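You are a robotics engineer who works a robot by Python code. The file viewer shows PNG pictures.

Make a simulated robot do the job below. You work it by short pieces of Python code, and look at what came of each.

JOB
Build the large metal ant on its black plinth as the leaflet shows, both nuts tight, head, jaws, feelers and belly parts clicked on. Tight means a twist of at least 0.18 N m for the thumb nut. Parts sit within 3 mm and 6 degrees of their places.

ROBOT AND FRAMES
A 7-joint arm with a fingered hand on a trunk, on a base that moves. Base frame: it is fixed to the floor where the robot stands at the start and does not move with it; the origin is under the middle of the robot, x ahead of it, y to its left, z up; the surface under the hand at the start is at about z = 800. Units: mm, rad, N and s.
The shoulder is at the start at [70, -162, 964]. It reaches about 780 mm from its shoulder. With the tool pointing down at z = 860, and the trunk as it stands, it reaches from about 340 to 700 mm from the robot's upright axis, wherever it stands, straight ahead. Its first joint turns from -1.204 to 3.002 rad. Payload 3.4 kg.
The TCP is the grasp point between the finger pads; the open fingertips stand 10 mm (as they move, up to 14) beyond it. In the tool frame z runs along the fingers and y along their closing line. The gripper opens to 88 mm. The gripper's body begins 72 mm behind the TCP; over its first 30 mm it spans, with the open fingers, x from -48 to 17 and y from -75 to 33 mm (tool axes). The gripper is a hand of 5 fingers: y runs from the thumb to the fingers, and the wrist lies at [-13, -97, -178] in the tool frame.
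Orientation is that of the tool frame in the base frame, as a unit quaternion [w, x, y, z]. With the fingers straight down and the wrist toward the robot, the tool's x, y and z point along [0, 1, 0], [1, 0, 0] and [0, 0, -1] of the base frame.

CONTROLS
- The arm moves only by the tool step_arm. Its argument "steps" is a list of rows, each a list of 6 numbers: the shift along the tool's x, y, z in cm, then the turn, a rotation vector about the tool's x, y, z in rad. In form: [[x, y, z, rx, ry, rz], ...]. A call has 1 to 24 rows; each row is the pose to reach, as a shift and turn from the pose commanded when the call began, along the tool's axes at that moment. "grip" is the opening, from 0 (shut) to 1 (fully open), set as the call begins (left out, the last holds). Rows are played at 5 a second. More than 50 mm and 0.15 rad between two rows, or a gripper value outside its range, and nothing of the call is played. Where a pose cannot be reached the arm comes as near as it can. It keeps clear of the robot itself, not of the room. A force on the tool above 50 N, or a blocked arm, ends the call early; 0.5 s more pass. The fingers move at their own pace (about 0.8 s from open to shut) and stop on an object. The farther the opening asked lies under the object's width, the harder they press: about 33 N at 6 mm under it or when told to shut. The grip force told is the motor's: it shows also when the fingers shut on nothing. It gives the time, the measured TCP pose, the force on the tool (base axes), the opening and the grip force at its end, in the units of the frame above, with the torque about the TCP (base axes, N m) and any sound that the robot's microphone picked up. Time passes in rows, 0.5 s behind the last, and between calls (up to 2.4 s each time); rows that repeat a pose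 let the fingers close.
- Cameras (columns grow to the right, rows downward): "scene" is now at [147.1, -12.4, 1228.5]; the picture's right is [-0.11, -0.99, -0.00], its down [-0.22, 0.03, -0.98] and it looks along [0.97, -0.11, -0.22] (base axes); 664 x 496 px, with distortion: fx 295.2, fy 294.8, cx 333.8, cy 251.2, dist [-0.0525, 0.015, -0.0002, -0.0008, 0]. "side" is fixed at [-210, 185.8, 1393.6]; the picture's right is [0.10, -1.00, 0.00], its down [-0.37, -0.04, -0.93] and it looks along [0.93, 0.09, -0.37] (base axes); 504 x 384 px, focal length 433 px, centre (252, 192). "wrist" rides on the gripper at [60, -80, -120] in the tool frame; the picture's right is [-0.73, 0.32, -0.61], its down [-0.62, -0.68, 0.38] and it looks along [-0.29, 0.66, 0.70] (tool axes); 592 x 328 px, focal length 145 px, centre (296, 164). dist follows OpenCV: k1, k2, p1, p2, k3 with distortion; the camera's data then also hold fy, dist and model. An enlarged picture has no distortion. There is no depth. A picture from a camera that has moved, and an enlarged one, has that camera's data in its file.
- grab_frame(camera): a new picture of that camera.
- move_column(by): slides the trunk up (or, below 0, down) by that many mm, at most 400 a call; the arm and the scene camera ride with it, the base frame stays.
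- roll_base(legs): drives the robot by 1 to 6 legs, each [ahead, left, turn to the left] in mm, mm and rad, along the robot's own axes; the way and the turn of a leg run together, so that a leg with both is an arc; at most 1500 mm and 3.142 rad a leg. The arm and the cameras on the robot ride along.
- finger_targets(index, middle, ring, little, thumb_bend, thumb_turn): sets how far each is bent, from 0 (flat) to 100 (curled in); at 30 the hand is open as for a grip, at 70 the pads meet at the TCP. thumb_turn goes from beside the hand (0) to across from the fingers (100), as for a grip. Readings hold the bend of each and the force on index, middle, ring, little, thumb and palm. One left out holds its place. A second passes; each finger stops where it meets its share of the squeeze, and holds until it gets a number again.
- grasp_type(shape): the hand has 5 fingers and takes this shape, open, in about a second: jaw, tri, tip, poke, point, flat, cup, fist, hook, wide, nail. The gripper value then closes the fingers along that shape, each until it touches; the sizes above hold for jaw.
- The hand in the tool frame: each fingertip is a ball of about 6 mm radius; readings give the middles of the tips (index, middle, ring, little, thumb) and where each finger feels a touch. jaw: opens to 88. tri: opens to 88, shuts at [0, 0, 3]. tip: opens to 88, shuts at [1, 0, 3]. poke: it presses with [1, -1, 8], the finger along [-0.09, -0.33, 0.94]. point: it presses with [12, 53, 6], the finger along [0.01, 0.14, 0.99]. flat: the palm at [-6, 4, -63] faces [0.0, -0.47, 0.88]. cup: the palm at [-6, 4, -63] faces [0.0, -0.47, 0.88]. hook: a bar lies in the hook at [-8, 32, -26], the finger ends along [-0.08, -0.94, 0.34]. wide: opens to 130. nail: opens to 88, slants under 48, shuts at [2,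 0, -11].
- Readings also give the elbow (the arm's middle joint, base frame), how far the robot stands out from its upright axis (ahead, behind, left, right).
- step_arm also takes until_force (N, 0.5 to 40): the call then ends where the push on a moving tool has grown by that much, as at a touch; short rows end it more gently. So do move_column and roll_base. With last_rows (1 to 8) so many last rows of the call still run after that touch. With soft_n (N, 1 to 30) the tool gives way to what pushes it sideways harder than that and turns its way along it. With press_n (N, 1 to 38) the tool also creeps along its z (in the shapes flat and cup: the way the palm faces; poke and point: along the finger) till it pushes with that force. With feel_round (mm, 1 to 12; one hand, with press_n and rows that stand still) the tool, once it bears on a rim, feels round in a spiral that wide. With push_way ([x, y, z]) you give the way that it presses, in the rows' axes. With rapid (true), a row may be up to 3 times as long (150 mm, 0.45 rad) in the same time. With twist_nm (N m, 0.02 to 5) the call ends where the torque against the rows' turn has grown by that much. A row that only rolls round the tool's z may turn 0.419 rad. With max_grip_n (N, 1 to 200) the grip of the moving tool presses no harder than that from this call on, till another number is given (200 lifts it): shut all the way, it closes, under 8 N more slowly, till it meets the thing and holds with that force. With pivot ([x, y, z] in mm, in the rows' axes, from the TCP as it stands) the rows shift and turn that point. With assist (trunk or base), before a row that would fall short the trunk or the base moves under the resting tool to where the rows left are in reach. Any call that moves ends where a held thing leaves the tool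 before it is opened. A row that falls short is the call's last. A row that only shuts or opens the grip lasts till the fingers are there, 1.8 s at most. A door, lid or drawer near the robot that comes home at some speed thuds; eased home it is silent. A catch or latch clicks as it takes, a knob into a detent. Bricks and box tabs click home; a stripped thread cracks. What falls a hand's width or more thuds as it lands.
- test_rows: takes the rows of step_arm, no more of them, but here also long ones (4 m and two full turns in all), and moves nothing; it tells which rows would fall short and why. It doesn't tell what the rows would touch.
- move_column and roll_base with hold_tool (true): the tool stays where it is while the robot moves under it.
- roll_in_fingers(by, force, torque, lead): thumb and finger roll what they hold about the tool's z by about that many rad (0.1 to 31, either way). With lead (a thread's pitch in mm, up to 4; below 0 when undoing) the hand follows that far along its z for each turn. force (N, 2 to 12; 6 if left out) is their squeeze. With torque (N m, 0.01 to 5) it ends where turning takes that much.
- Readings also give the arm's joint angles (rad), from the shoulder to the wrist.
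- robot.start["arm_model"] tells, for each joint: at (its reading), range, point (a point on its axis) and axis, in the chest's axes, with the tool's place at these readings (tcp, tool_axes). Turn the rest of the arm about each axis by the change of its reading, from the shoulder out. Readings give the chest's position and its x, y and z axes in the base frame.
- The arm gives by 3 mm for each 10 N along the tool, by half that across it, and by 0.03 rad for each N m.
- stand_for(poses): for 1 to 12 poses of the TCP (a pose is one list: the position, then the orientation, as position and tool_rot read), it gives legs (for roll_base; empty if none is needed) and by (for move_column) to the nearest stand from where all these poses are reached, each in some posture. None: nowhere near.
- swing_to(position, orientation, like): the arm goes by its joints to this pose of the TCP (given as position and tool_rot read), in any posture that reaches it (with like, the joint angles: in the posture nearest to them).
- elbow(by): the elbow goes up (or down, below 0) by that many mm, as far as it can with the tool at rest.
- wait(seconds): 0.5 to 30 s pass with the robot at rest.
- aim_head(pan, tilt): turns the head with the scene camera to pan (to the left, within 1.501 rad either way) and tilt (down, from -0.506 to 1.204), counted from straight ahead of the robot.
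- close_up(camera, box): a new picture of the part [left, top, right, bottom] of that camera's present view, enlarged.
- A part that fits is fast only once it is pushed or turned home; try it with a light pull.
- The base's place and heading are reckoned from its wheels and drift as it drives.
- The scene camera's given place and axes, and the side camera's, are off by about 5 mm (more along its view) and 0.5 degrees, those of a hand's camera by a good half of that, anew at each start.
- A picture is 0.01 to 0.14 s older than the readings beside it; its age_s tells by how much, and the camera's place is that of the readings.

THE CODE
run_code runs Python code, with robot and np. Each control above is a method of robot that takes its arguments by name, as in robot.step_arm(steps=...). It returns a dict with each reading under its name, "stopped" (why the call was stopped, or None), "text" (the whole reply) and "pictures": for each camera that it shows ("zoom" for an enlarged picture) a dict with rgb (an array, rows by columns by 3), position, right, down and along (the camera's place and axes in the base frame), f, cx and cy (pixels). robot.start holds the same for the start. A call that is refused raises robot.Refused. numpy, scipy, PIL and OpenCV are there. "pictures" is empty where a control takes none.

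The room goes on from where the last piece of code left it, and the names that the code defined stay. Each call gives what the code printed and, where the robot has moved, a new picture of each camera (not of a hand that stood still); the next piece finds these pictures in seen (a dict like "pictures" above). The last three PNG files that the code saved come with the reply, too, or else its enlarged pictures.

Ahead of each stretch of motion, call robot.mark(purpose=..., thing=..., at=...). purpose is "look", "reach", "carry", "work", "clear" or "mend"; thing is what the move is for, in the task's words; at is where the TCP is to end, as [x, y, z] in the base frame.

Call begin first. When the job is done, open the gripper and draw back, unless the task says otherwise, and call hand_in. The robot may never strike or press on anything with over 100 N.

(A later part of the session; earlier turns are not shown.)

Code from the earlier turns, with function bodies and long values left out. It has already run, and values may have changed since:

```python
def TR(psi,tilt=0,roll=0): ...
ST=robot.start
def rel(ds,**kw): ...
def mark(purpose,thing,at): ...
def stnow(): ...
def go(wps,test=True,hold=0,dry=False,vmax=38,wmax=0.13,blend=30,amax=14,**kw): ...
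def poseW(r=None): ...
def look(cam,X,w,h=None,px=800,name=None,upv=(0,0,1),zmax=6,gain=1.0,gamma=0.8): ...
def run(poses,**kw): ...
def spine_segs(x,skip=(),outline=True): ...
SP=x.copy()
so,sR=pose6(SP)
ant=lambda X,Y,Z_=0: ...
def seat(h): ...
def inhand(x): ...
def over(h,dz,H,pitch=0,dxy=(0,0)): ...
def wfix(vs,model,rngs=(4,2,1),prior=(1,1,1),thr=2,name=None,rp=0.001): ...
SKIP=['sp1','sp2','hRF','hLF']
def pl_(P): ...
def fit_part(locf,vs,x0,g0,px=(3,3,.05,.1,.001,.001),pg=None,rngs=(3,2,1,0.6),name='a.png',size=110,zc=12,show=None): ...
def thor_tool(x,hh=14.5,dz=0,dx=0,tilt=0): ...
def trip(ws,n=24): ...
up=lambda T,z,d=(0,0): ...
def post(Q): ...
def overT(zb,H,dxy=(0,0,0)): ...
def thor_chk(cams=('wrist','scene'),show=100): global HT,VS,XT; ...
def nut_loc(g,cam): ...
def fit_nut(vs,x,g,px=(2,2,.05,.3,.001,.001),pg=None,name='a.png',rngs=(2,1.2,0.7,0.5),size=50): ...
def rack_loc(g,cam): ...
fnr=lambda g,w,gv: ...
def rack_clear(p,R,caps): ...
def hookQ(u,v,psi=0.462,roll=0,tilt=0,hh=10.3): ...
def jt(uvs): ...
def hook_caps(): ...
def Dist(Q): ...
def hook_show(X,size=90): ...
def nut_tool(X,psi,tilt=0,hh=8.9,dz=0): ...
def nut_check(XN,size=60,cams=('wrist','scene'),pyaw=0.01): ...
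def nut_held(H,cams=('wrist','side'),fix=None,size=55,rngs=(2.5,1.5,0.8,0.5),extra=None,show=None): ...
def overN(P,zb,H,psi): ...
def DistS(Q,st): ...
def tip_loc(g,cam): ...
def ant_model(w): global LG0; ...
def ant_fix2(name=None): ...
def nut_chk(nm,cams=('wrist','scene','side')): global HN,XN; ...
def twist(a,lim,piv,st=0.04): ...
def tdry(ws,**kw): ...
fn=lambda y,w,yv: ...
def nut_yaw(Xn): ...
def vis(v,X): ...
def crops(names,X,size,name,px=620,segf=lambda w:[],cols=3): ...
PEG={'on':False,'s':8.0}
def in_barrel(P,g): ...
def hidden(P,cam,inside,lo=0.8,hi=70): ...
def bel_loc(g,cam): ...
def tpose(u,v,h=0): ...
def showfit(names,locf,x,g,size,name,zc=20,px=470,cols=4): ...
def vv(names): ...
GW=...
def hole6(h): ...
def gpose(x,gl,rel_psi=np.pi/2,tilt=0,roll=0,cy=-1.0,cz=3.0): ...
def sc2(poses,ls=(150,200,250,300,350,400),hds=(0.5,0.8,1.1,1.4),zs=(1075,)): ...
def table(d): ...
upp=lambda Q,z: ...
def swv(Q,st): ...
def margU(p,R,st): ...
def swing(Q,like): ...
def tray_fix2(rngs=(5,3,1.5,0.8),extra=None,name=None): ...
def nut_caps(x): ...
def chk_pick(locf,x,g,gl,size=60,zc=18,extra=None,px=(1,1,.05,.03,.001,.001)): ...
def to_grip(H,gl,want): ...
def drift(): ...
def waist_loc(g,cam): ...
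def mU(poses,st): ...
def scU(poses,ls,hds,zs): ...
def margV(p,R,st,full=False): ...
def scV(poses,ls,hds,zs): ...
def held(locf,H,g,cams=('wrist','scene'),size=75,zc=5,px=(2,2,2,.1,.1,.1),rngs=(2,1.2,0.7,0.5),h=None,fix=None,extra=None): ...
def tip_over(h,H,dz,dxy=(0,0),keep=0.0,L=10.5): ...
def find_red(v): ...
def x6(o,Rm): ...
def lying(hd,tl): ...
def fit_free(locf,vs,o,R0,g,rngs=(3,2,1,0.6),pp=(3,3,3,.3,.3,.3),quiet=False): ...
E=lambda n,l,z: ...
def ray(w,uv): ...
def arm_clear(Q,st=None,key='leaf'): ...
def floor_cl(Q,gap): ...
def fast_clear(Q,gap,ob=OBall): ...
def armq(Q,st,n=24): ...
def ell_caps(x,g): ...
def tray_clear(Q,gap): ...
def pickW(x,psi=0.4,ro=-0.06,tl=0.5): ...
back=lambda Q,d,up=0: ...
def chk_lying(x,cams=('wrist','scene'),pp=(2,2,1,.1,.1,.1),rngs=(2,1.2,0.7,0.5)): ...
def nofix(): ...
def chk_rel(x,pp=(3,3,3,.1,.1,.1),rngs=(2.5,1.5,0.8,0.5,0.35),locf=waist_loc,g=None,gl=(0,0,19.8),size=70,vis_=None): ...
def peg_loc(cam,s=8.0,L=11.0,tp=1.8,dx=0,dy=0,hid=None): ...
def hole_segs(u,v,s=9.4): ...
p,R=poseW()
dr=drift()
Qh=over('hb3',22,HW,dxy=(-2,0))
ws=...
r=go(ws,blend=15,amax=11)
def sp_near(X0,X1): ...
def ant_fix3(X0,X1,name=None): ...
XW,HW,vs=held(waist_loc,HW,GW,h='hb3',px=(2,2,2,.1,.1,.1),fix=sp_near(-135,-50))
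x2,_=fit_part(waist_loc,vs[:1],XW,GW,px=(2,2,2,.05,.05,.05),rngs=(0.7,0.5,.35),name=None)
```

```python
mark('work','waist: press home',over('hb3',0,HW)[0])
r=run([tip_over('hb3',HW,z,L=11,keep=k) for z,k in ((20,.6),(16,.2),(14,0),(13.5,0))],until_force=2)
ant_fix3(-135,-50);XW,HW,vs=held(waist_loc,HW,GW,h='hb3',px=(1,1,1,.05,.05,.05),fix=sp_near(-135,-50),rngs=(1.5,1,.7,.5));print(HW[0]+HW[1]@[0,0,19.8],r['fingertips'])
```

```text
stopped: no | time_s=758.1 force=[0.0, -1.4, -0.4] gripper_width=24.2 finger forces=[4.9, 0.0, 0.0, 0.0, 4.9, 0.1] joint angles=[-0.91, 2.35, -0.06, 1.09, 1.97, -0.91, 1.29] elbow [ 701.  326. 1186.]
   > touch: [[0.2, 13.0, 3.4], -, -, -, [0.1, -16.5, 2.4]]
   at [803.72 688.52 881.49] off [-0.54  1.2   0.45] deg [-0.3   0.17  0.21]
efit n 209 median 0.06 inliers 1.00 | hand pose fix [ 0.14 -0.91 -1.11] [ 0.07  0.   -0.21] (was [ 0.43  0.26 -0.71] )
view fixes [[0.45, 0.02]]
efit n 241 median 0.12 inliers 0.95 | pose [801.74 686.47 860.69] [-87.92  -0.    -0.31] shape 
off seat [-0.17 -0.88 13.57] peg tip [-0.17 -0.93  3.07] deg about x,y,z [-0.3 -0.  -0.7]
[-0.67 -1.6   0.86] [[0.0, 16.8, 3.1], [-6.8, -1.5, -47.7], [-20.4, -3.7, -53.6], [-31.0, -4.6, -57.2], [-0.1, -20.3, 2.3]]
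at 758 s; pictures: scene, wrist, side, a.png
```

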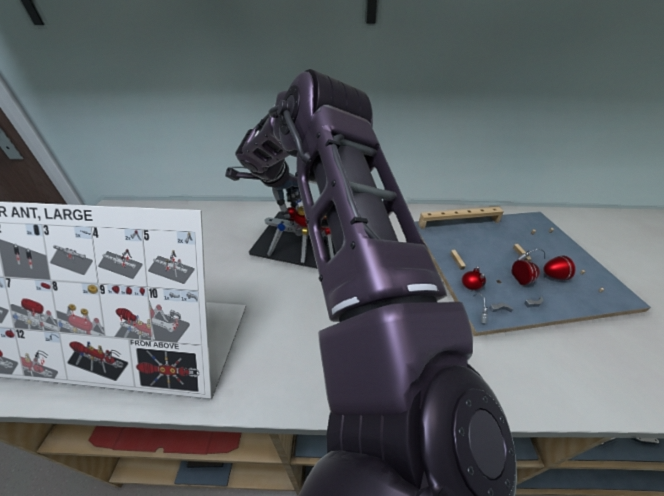

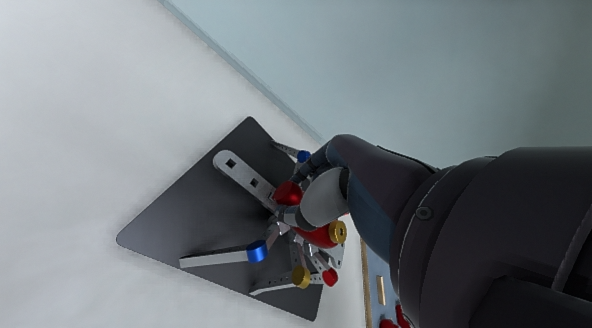

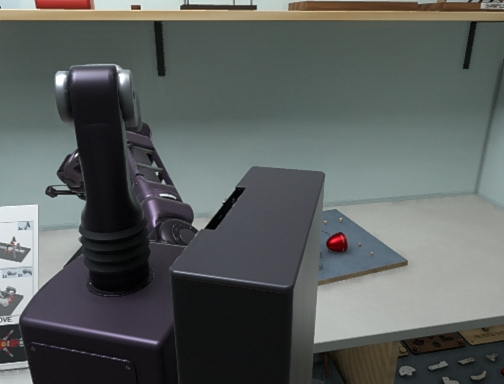

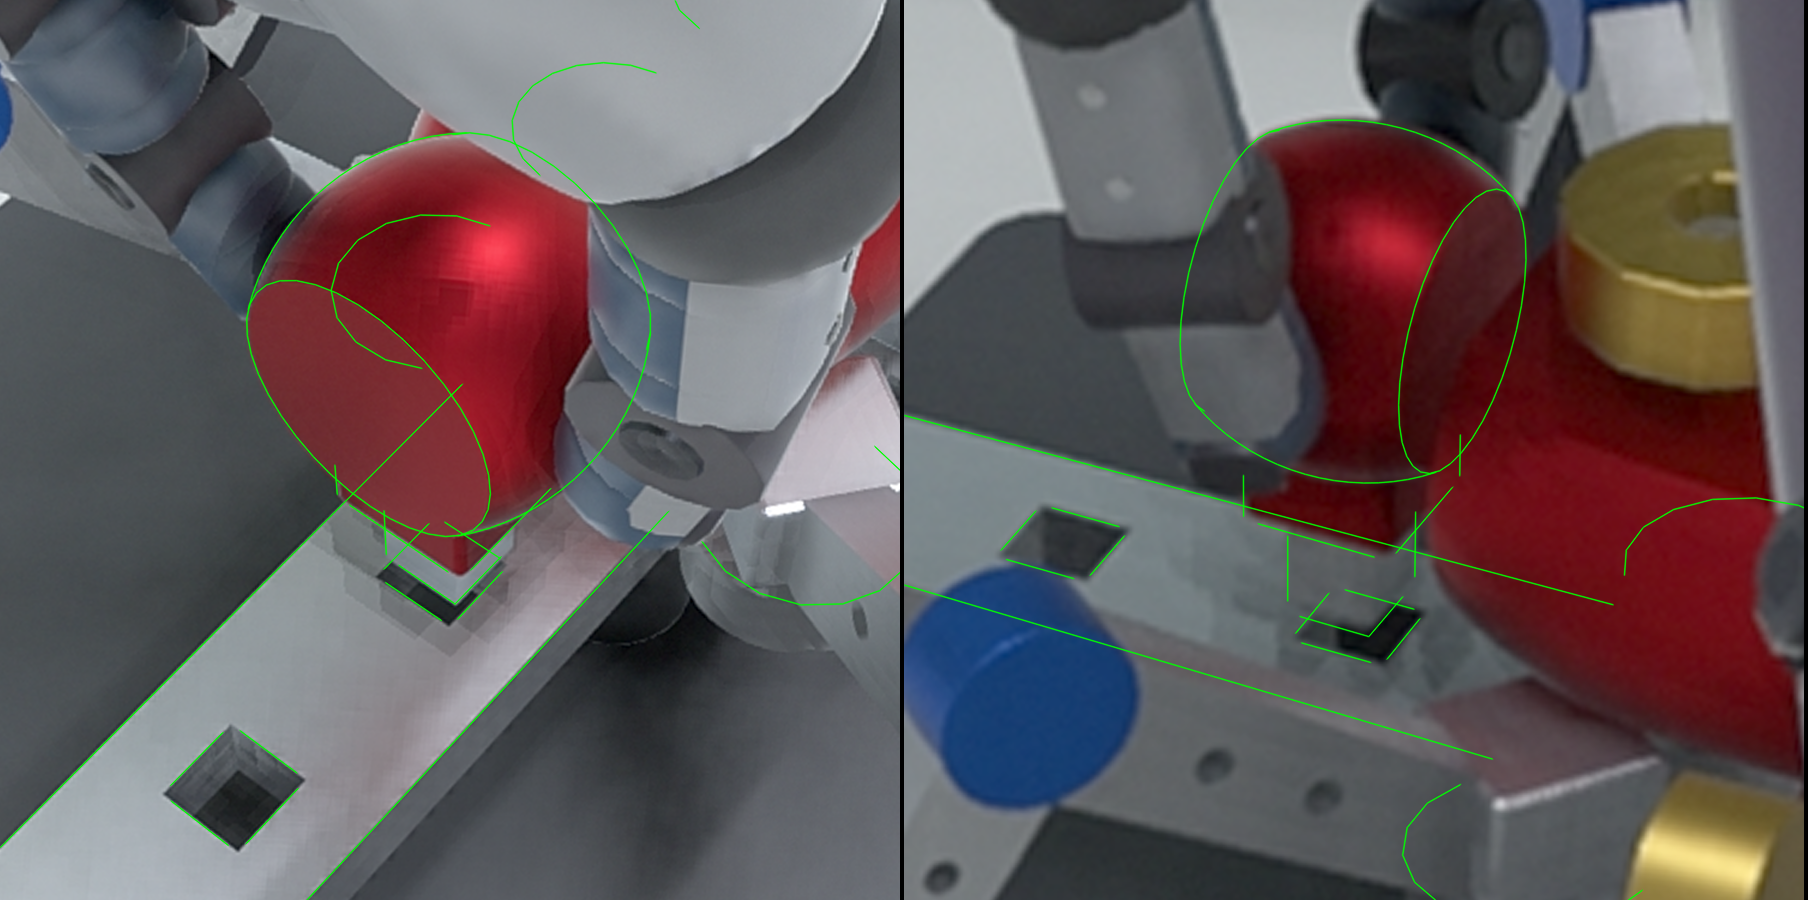

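```python
r=run([tip_over('hb3',HW,z,L=11) for z in (13,12,11,10,8.5,7,5,3,1.5,0.3)],until_force=2)
ant_fix3(-135,-66);XW,HW,vs=held(waist_loc,HW,GW,h='hb3',px=(1,1,1,.05,.05,.05),fix=sp_near(-135,-66),rngs=(1.5,1,.7,.5));print(HW[0]+HW[1]@[0,0,19.8],r['fingertips'])
```

```text
stopped: stopped in row 10: the force on the tool | time_s=761.0 force=[-1.0, 0.3, 0.9] gripper_width=22.3 finger forces=[3.7, 0.0, 0.0, 0.0, 4.2, 0.0] joint angles=[-0.93, 2.34, -0.06, 1.1, 1.95, -0.88, 1.31] elbow [ 701.  325. 1176.]
   > touch: [[0.6, 12.9, 3.2], -, -, -, [0.0, -16.4, 1.9]]
   at [805.45 687.37 868.51] off [1.2  0.15 0.68] deg [-0.    0.1  -0.11]
efit n 174 median 0.04 inliers 1.00 | hand pose fix [ 0.29 -0.28 -1.12] [ 0.05 -0.   -0.13] (was [ 0.91  0.25 -1.09] )
view fixes [[0.45, 0.07]]
efit n 204 median 0.09 inliers 0.95 | pose [804.21 686.45 848.25] [-86.68   0.32   4.21] shape 
off seat [-0.03  1.59  1.12] peg tip [-0.1   2.36 -9.35] deg about x,y,z [4.2 0.3 0.5]
[-0.36 -2.05  0.73] [[0.2, 13.9, 3.4], [-6.8, -1.5, -47.7], [-22.2, -3.6, -53.7], [-30.4, -4.5, -58.9], [0.2, -17.8, 2.3]]
at 761 s; pictures: scene, wrist, side, a.png
```

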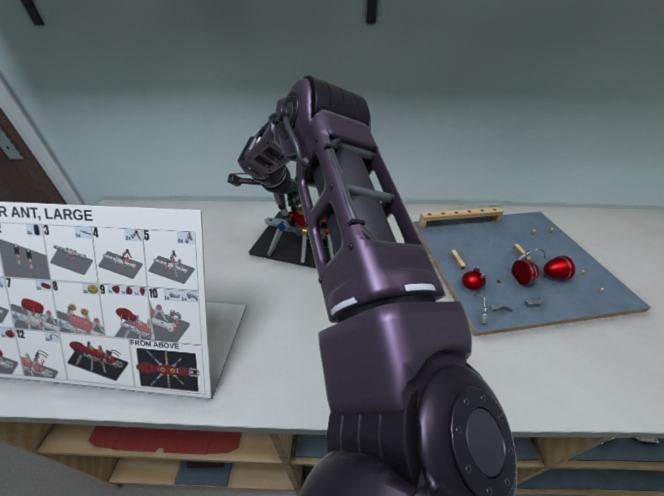

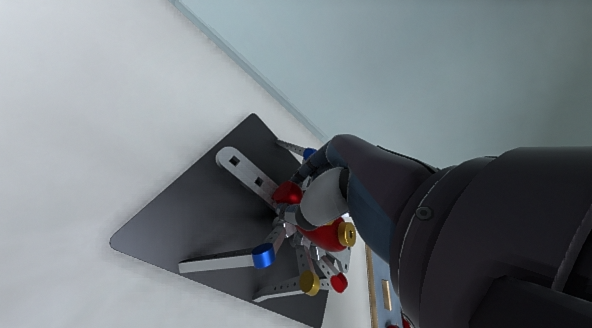

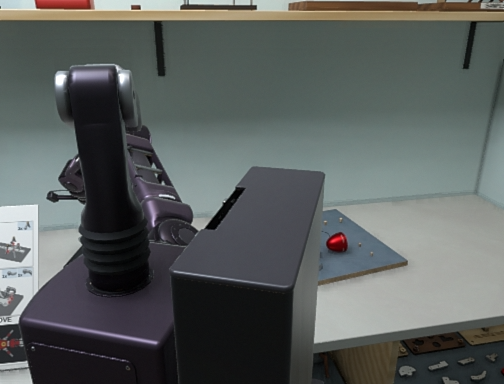

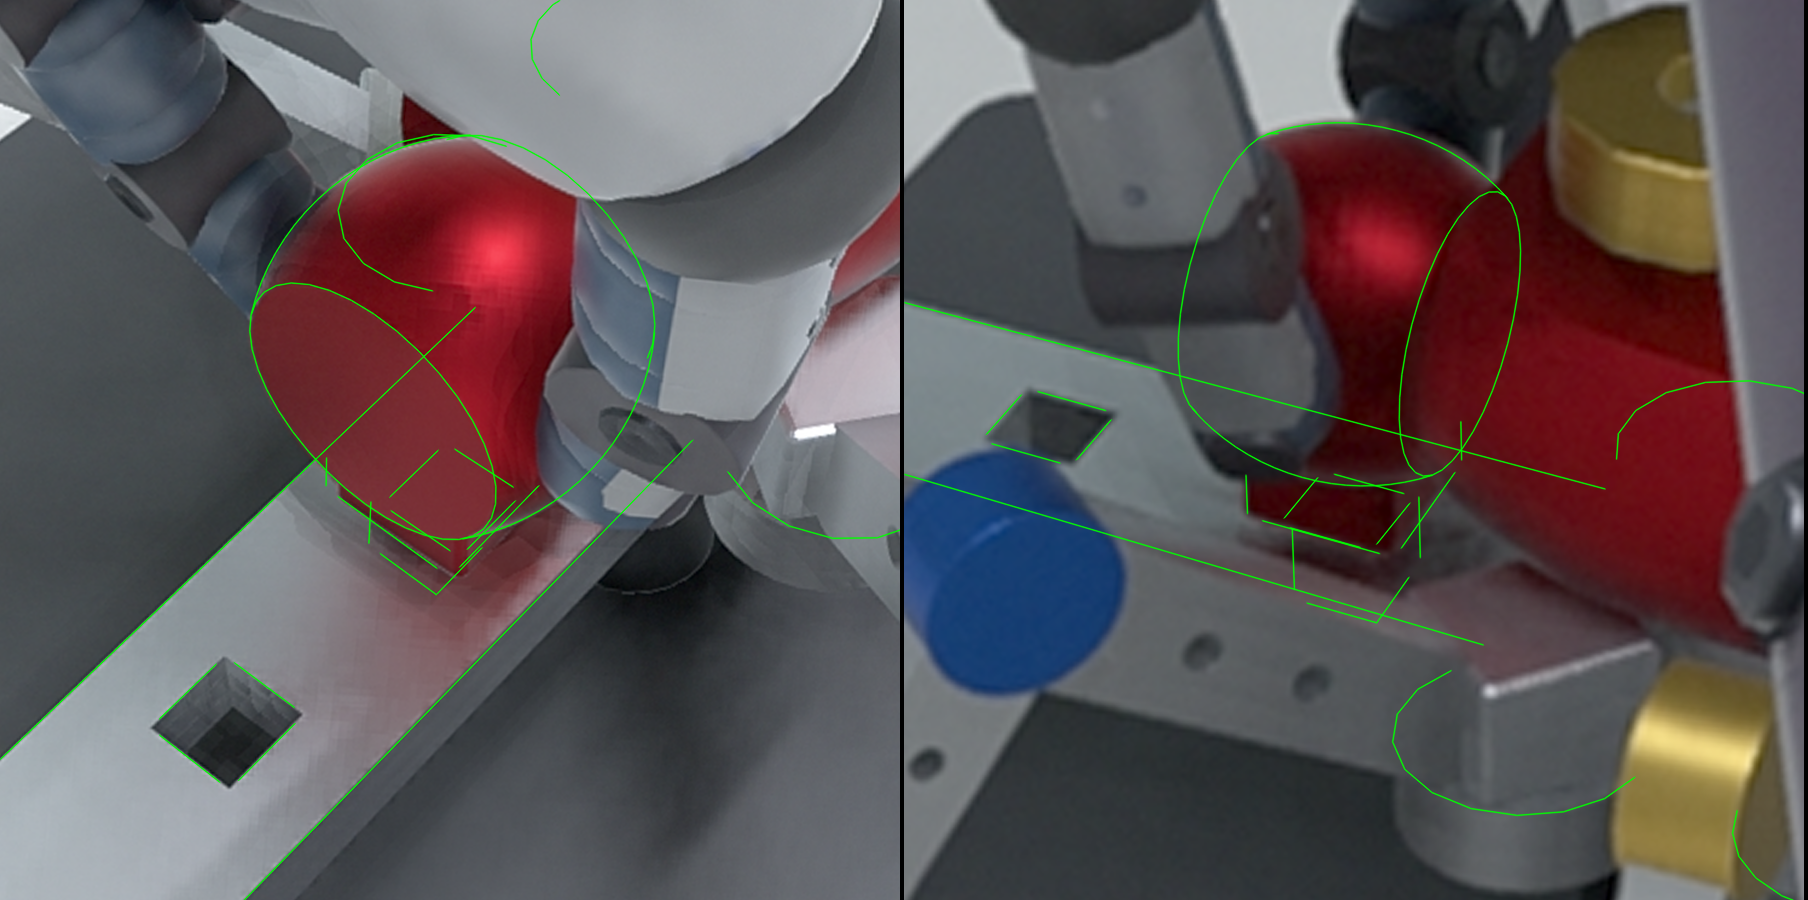

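```python
r=rel([[0,0,0]]*4,grip=0,max_grip_n=14);print(r['fingertips'])
r=rel([[0,0,-z] for z in (1,2,3,4,5,6)],until_force=14);print(r['fingertips'],r.get('touch'))
ant_fix3(-135,-66);x0=seat('hb3');PEG['on']=False
XW,_,vs=held(waist_loc,inhand(x0+[0,0,0.5,0,0,0]),GW,h='hb3',px=(.5,.5,1,.02,.02,.01),fix=sp_near(-135,-66),rngs=(1.5,1,.7,.5));print(inhand(XW)[0]+inhand(XW)[1]@[0,0,19.8])
```

```text
stopped: no | time_s=761.9 force=[-0.5, 0.0, 1.2] gripper_width=18.5 finger forces=[11.5, 0.0, 0.0, 0.0, 12.5, 0.0] joint angles=[-0.93, 2.34, -0.06, 1.1, 1.95, -0.88, 1.31] elbow [ 701.  325. 1176.]
   > mean force: [-0.61, 0.02, 0.81]
   > touch: [[0.2, 13.0, 3.3], -, -, -, [-1.2, -16.7, 2.4]]
   at [804.74 687.01 868.58]
[[0.1, 13.1, 2.8], [-7.5, -1.5, -49.2], [-22.5, -3.0, -55.3], [-30.4, -4.5, -58.9], [-1.1, -16.8, 2.3]]
stopped: no | time_s=763.4 force=[1.0, 0.3, 5.1] gripper_width=19.1 finger forces=[13.6, 0.0, 0.0, 0.0, 13.9, 0.0] joint angles=[-0.93, 2.34, -0.06, 1.11, 1.95, -0.87, 1.32] elbow [ 701.  325. 1176.]
   > touch: [[0.3, 14.1, 3.2], -, -, -, [-0.2, -15.6, 2.3]]
   > heard: snap
   at [803.83 687.25 867.5 ]
[[-0.2, 13.5, 3.3], [-7.5, -1.5, -49.2], [-22.5, -3.0, -55.3], [-30.4, -4.5, -58.9], [-0.1, -16.2, 1.2]] [[0.3, 14.1, 3.2], None, None, None, [-0.2, -15.6, 2.3]]
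efit n 176 median 0.06 inliers 1.00 | hand pose fix [ 0.35  0.03 -0.91] [ 0.06  0.   -0.15] (was [ 0.69  0.39 -0.1 ] )
view fixes [[0.5, 0.11]]
efit n 192 median 0.10 inliers 0.93 | pose [803.03 686.23 847.08] [-86.88  -0.33   0.34] shape 
off seat [ 0.13  0.39 -0.04] peg tip [  0.19   0.45 -10.54] deg about x,y,z [ 0.3 -0.3  0.3]
[-0.53 -0.64 -0.05]
at 763 s; pictures: scene, wrist, side, a.png
```

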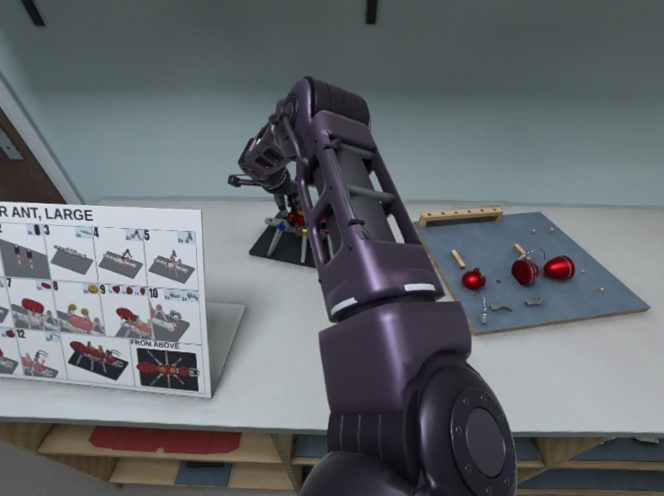

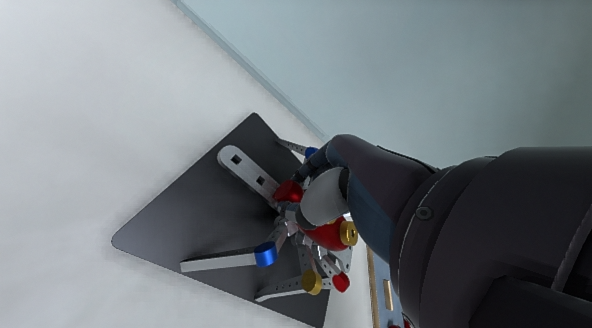

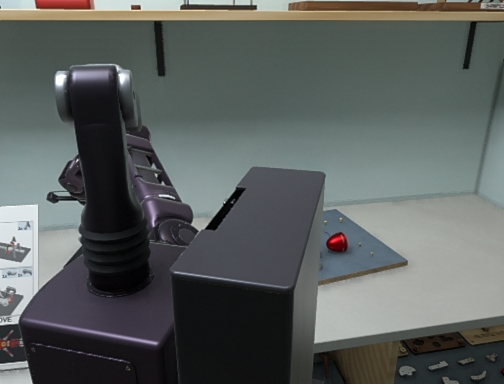

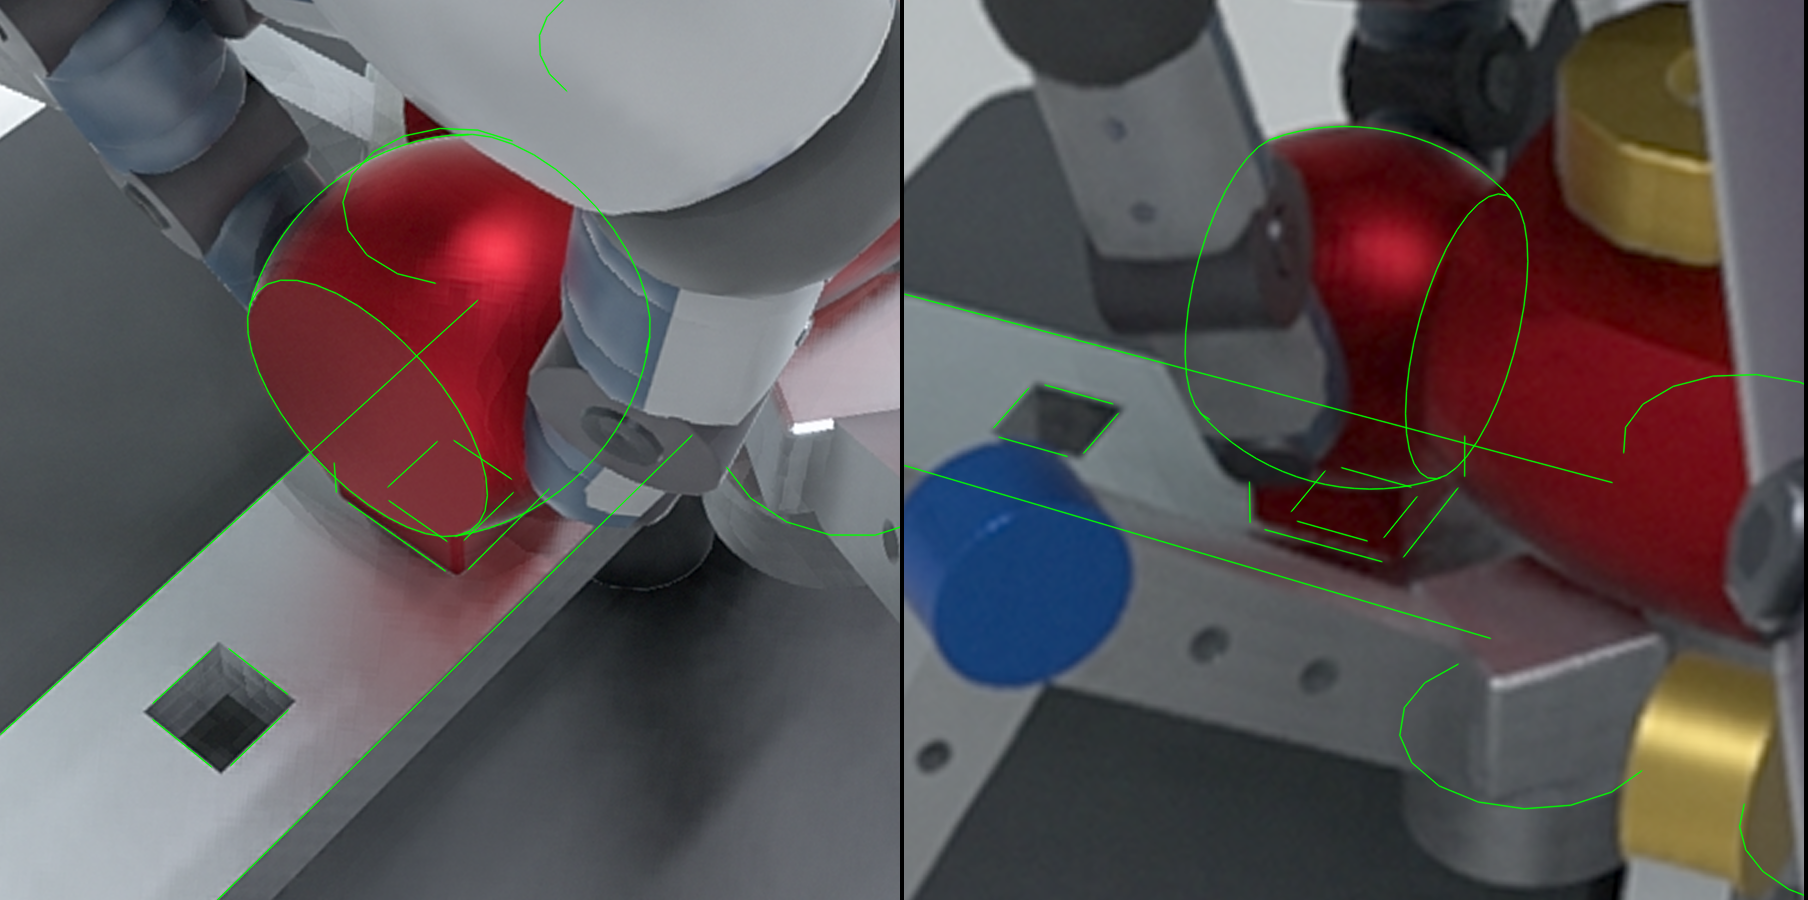

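```python
def pull_check(thing,zs):
    mark('work',thing+': light pull',poseW()[0]);r=rel([[0,0,z] for z in zs]+[[0,0,zs[-1]]]*2);print('pull: mean force',r.get('mean force'),r['force']);return r
r=pull_check('waist',(3,6,8))
ant_fix3(-135,-66)
XW,_,vs=held(waist_loc,inhand(x0),GW,h='hb3',px=(.5,.5,1.5,.02,.02,.01),fix=sp_near(-135,-66),rngs=(1.5,1,.7,.5))
```

```text
stopped: no | time_s=764.6 force=[-2.2, 0.1, 0.2] gripper_width=19.1 finger forces=[12.1, 0.0, 0.1, 0.1, 13.8, 0.0] joint angles=[-0.91, 2.34, -0.06, 1.11, 1.95, -0.89, 1.31] elbow [ 699.  321. 1184.]
   > mean force: [-1.06, 0.08, -1.5]
   > touch: [[0.5, 13.6, 3.5], -, -, -, [-0.2, -15.0, 2.4]]
   > heard: pop
   at [803.89 686.95 874.12]
pull: mean force [-1.06, 0.08, -1.5] [-2.2, 0.1, 0.2]
efit n 176 median 0.05 inliers 1.00 | hand pose fix [ 0.11 -1.81 -0.81] [ 0.04 -0.   -0.12] (was [-0.06 -0.81 -0.18] )
view fixes [[0.53, 0.01]]
efit n 90 median 0.12 inliers 0.92 | pose [802.25 687.55 847.56] [-86.39   3.77  -0.6 ] shape 
off seat [-1.23 -0.32  0.44] peg tip [ -1.91  -0.44 -10.04] deg about x,y,z [-0.6  3.8  0.8]
at 765 s; pictures: scene, wrist, side, a.png
```

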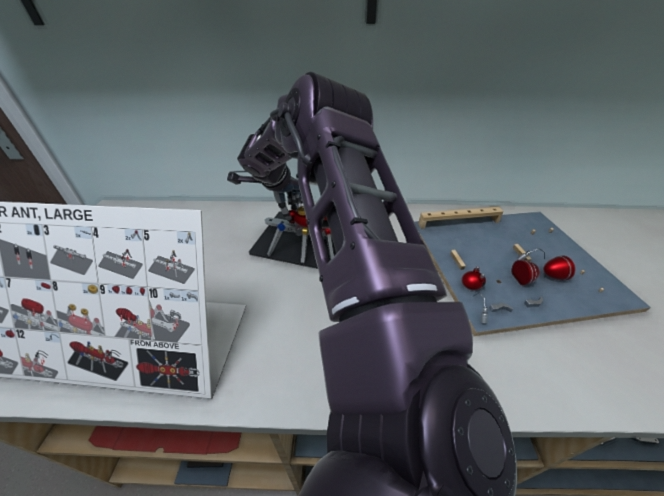

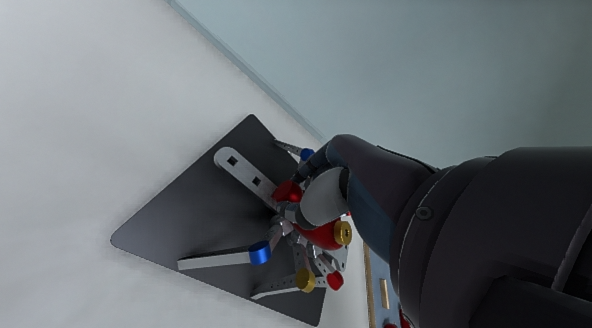

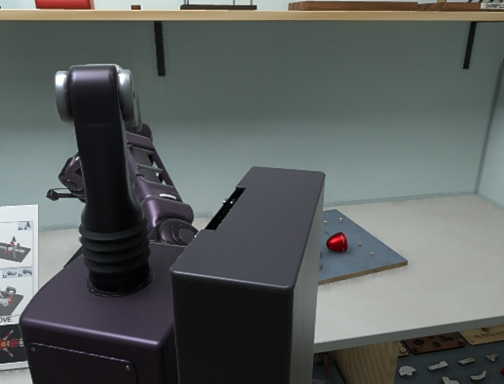

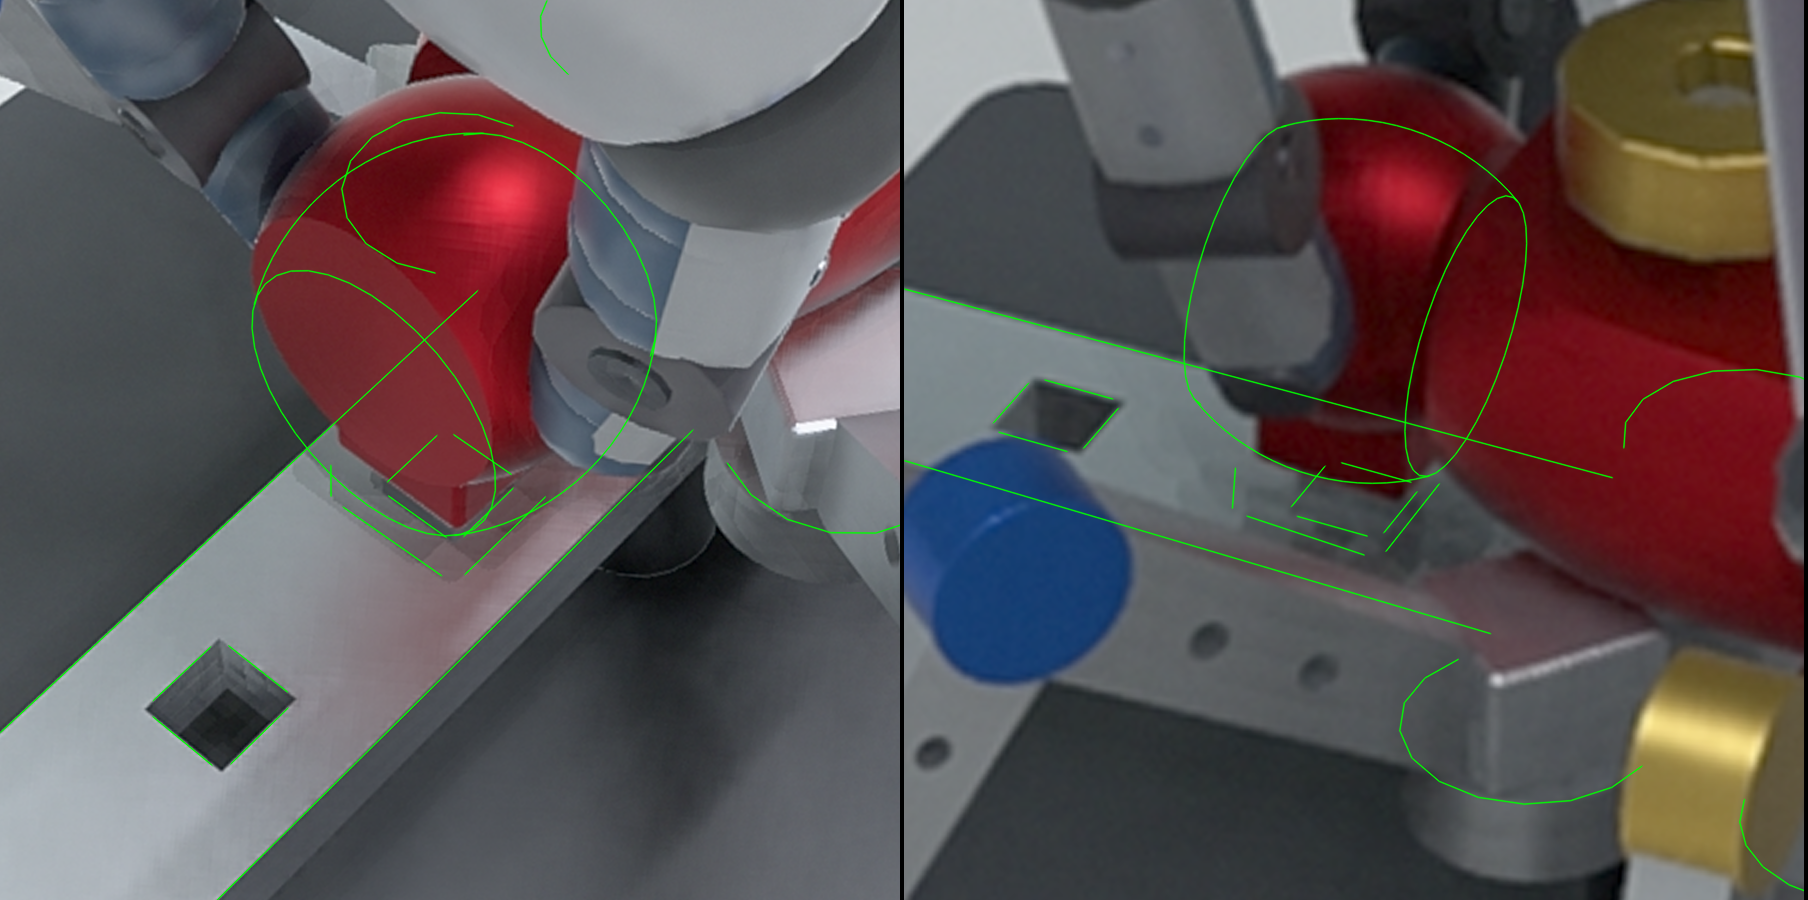

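```python
mark('work','waist: press home again',poseW()[0]-[0,0,7])
r=rel([[0.3,0,-z] for z in (2,4,5.5,6.5,7.5,8.5,9.5,10.5,11.5)],until_force=8);print(r['fingertips'],r['text'].split('\n')[-1])
ant_fix3(-135,-66)
XW,_,vs=held(waist_loc,inhand(x0),GW,h='hb3',px=(.5,.5,1.5,.02,.02,.01),fix=sp_near(-135,-66),rngs=(1.5,1,.7,.5))
```

```text
stopped: stopped in row 9: the force on the tool  | time_s=766.9 force=[-0.5, 1.1, 2.0] gripper_width=19.1 finger forces=[12.3, 0.0, 0.0, 0.1, 13.3, 0.0] joint angles=[-0.94, 2.34, -0.05, 1.1, 1.94, -0.88, 1.31] elbow [ 702.  325. 1176.]
   > touch: [[0.2, 13.8, 3.2], -, -, -, [-0.9, -14.7, 1.8]]
   > heard: snap
   at [804.88 687.71 867.53]
[[-0.2, 13.5, 3.3], [-7.5, -1.5, -49.2], [-22.5, -3.0, -55.3], [-30.4, -4.5, -58.9], [-0.8, -16.0, 2.2]] stopped in row 9: the force on the tool changed by as much as was asked; the commanded pose now lies on the row's line, as far along as the tool got
efit n 175 median 0.04 inliers 1.00 | hand pose fix [ 0.17 -0.66 -1.05] [ 0.05  0.   -0.12] (was [ 0.85  0.12 -0.47] )
view fixes [[0.45, -0.06]]
efit n 204 median 0.10 inliers 0.90 | pose [803.   686.25 847.06] [-87.5   -0.31   0.44] shape 
off seat [ 0.11  0.37 -0.07] peg tip [  0.16   0.45 -10.57] deg about x,y,z [ 0.4 -0.3 -0.3]
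at 767 s; pictures: scene, wrist, side, a.png
```

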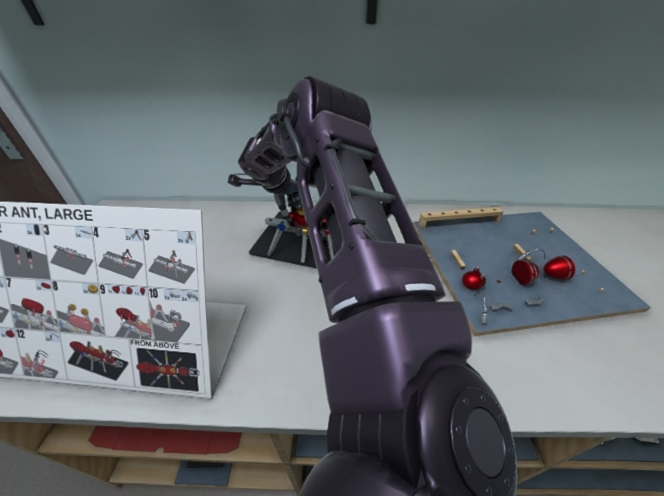

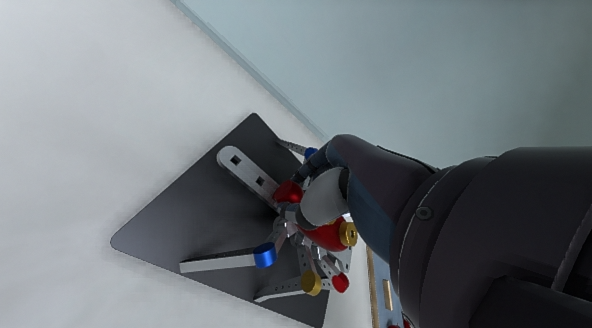

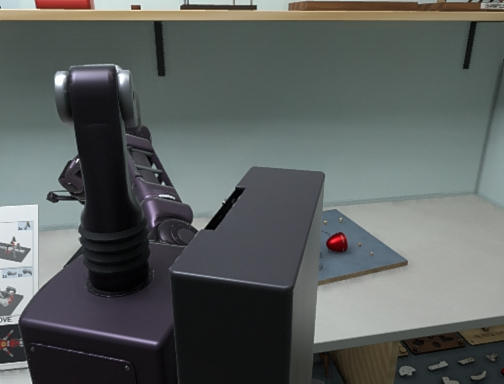

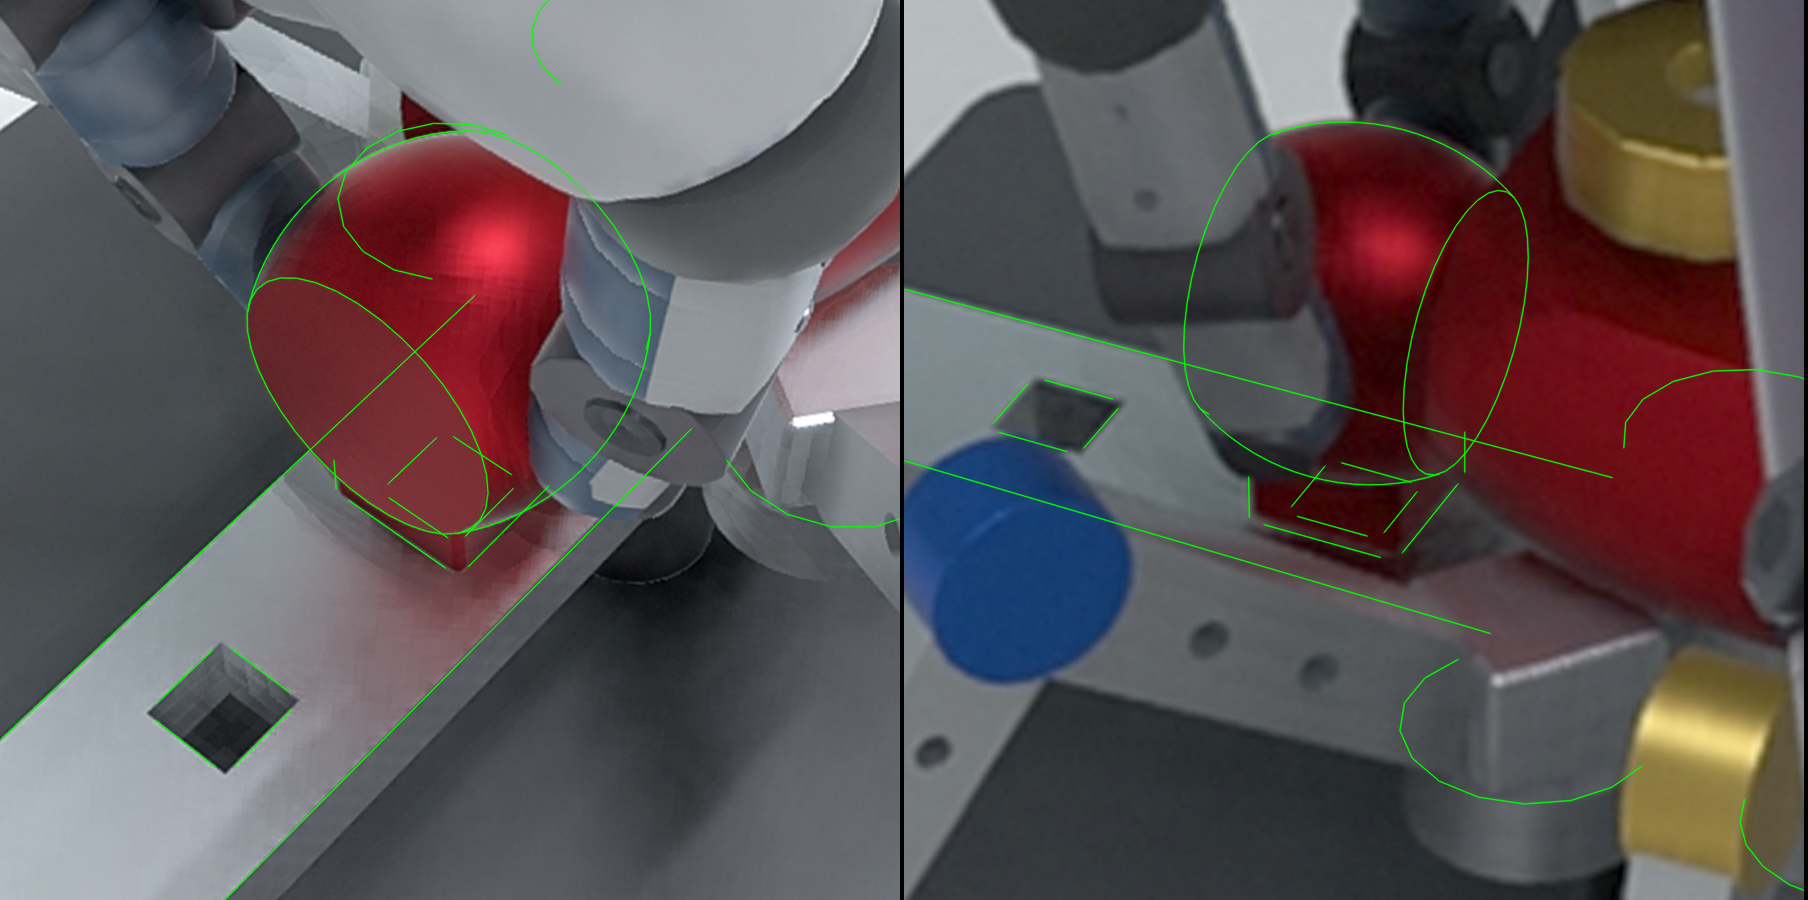

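```python
def pull_check(thing,f=2.0):
    mark('work',thing+': light pull',poseW()[0]);f0=max(ST['force'][2],0);z0=ST['position'][2]
    r=rel([[0,0,z] for z in np.arange(0.5,2.1+f0/2.5,0.5)],until_force=f0+f);print('pull: force',r['force'],'hand rose %.1f'%(r['position'][2]-z0));return r
r=pull_check('waist')
ant_fix3(-135,-66)
XW,_,vs=held(waist_loc,inhand(x0),GW,h='hb3',px=(.5,.5,1.5,.02,.02,.01),fix=sp_near(-135,-66),rngs=(1.5,1,.7,.5))
```

```text
stopped: no | time_s=768.0 force=[0.5, 0.7, 1.2] gripper_width=19.1 finger forces=[12.4, 0.1, 0.0, 0.0, 12.9, 0.1] joint angles=[-0.94, 2.34, -0.05, 1.1, 1.94, -0.88, 1.31] elbow [ 701.  326. 1175.]
   > touch: [[-0.2, 14.0, 3.7], -, -, -, [-1.8, -15.0, 1.4]]
   at [804.22 687.01 867.15]
pull: force [0.5, 0.7, 1.2] hand rose 0.2
efit n 175 median 0.04 inliers 1.00 | hand pose fix [ 0.17 -0.68 -1.  ] [ 0.05  0.   -0.12] (was [ 0.88  0.11 -0.49] )
view fixes [[0.38, 0.04]]
efit n 198 median 0.09 inliers 0.90 | pose [802.91 686.22 847.03] [-87.4   -0.34   0.08] shape 
off seat [ 0.13  0.28 -0.09] peg tip [  0.2    0.29 -10.59] deg about x,y,z [ 0.1 -0.3 -0.2]
at 768 s; pictures: scene, wrist, side, a.png
```

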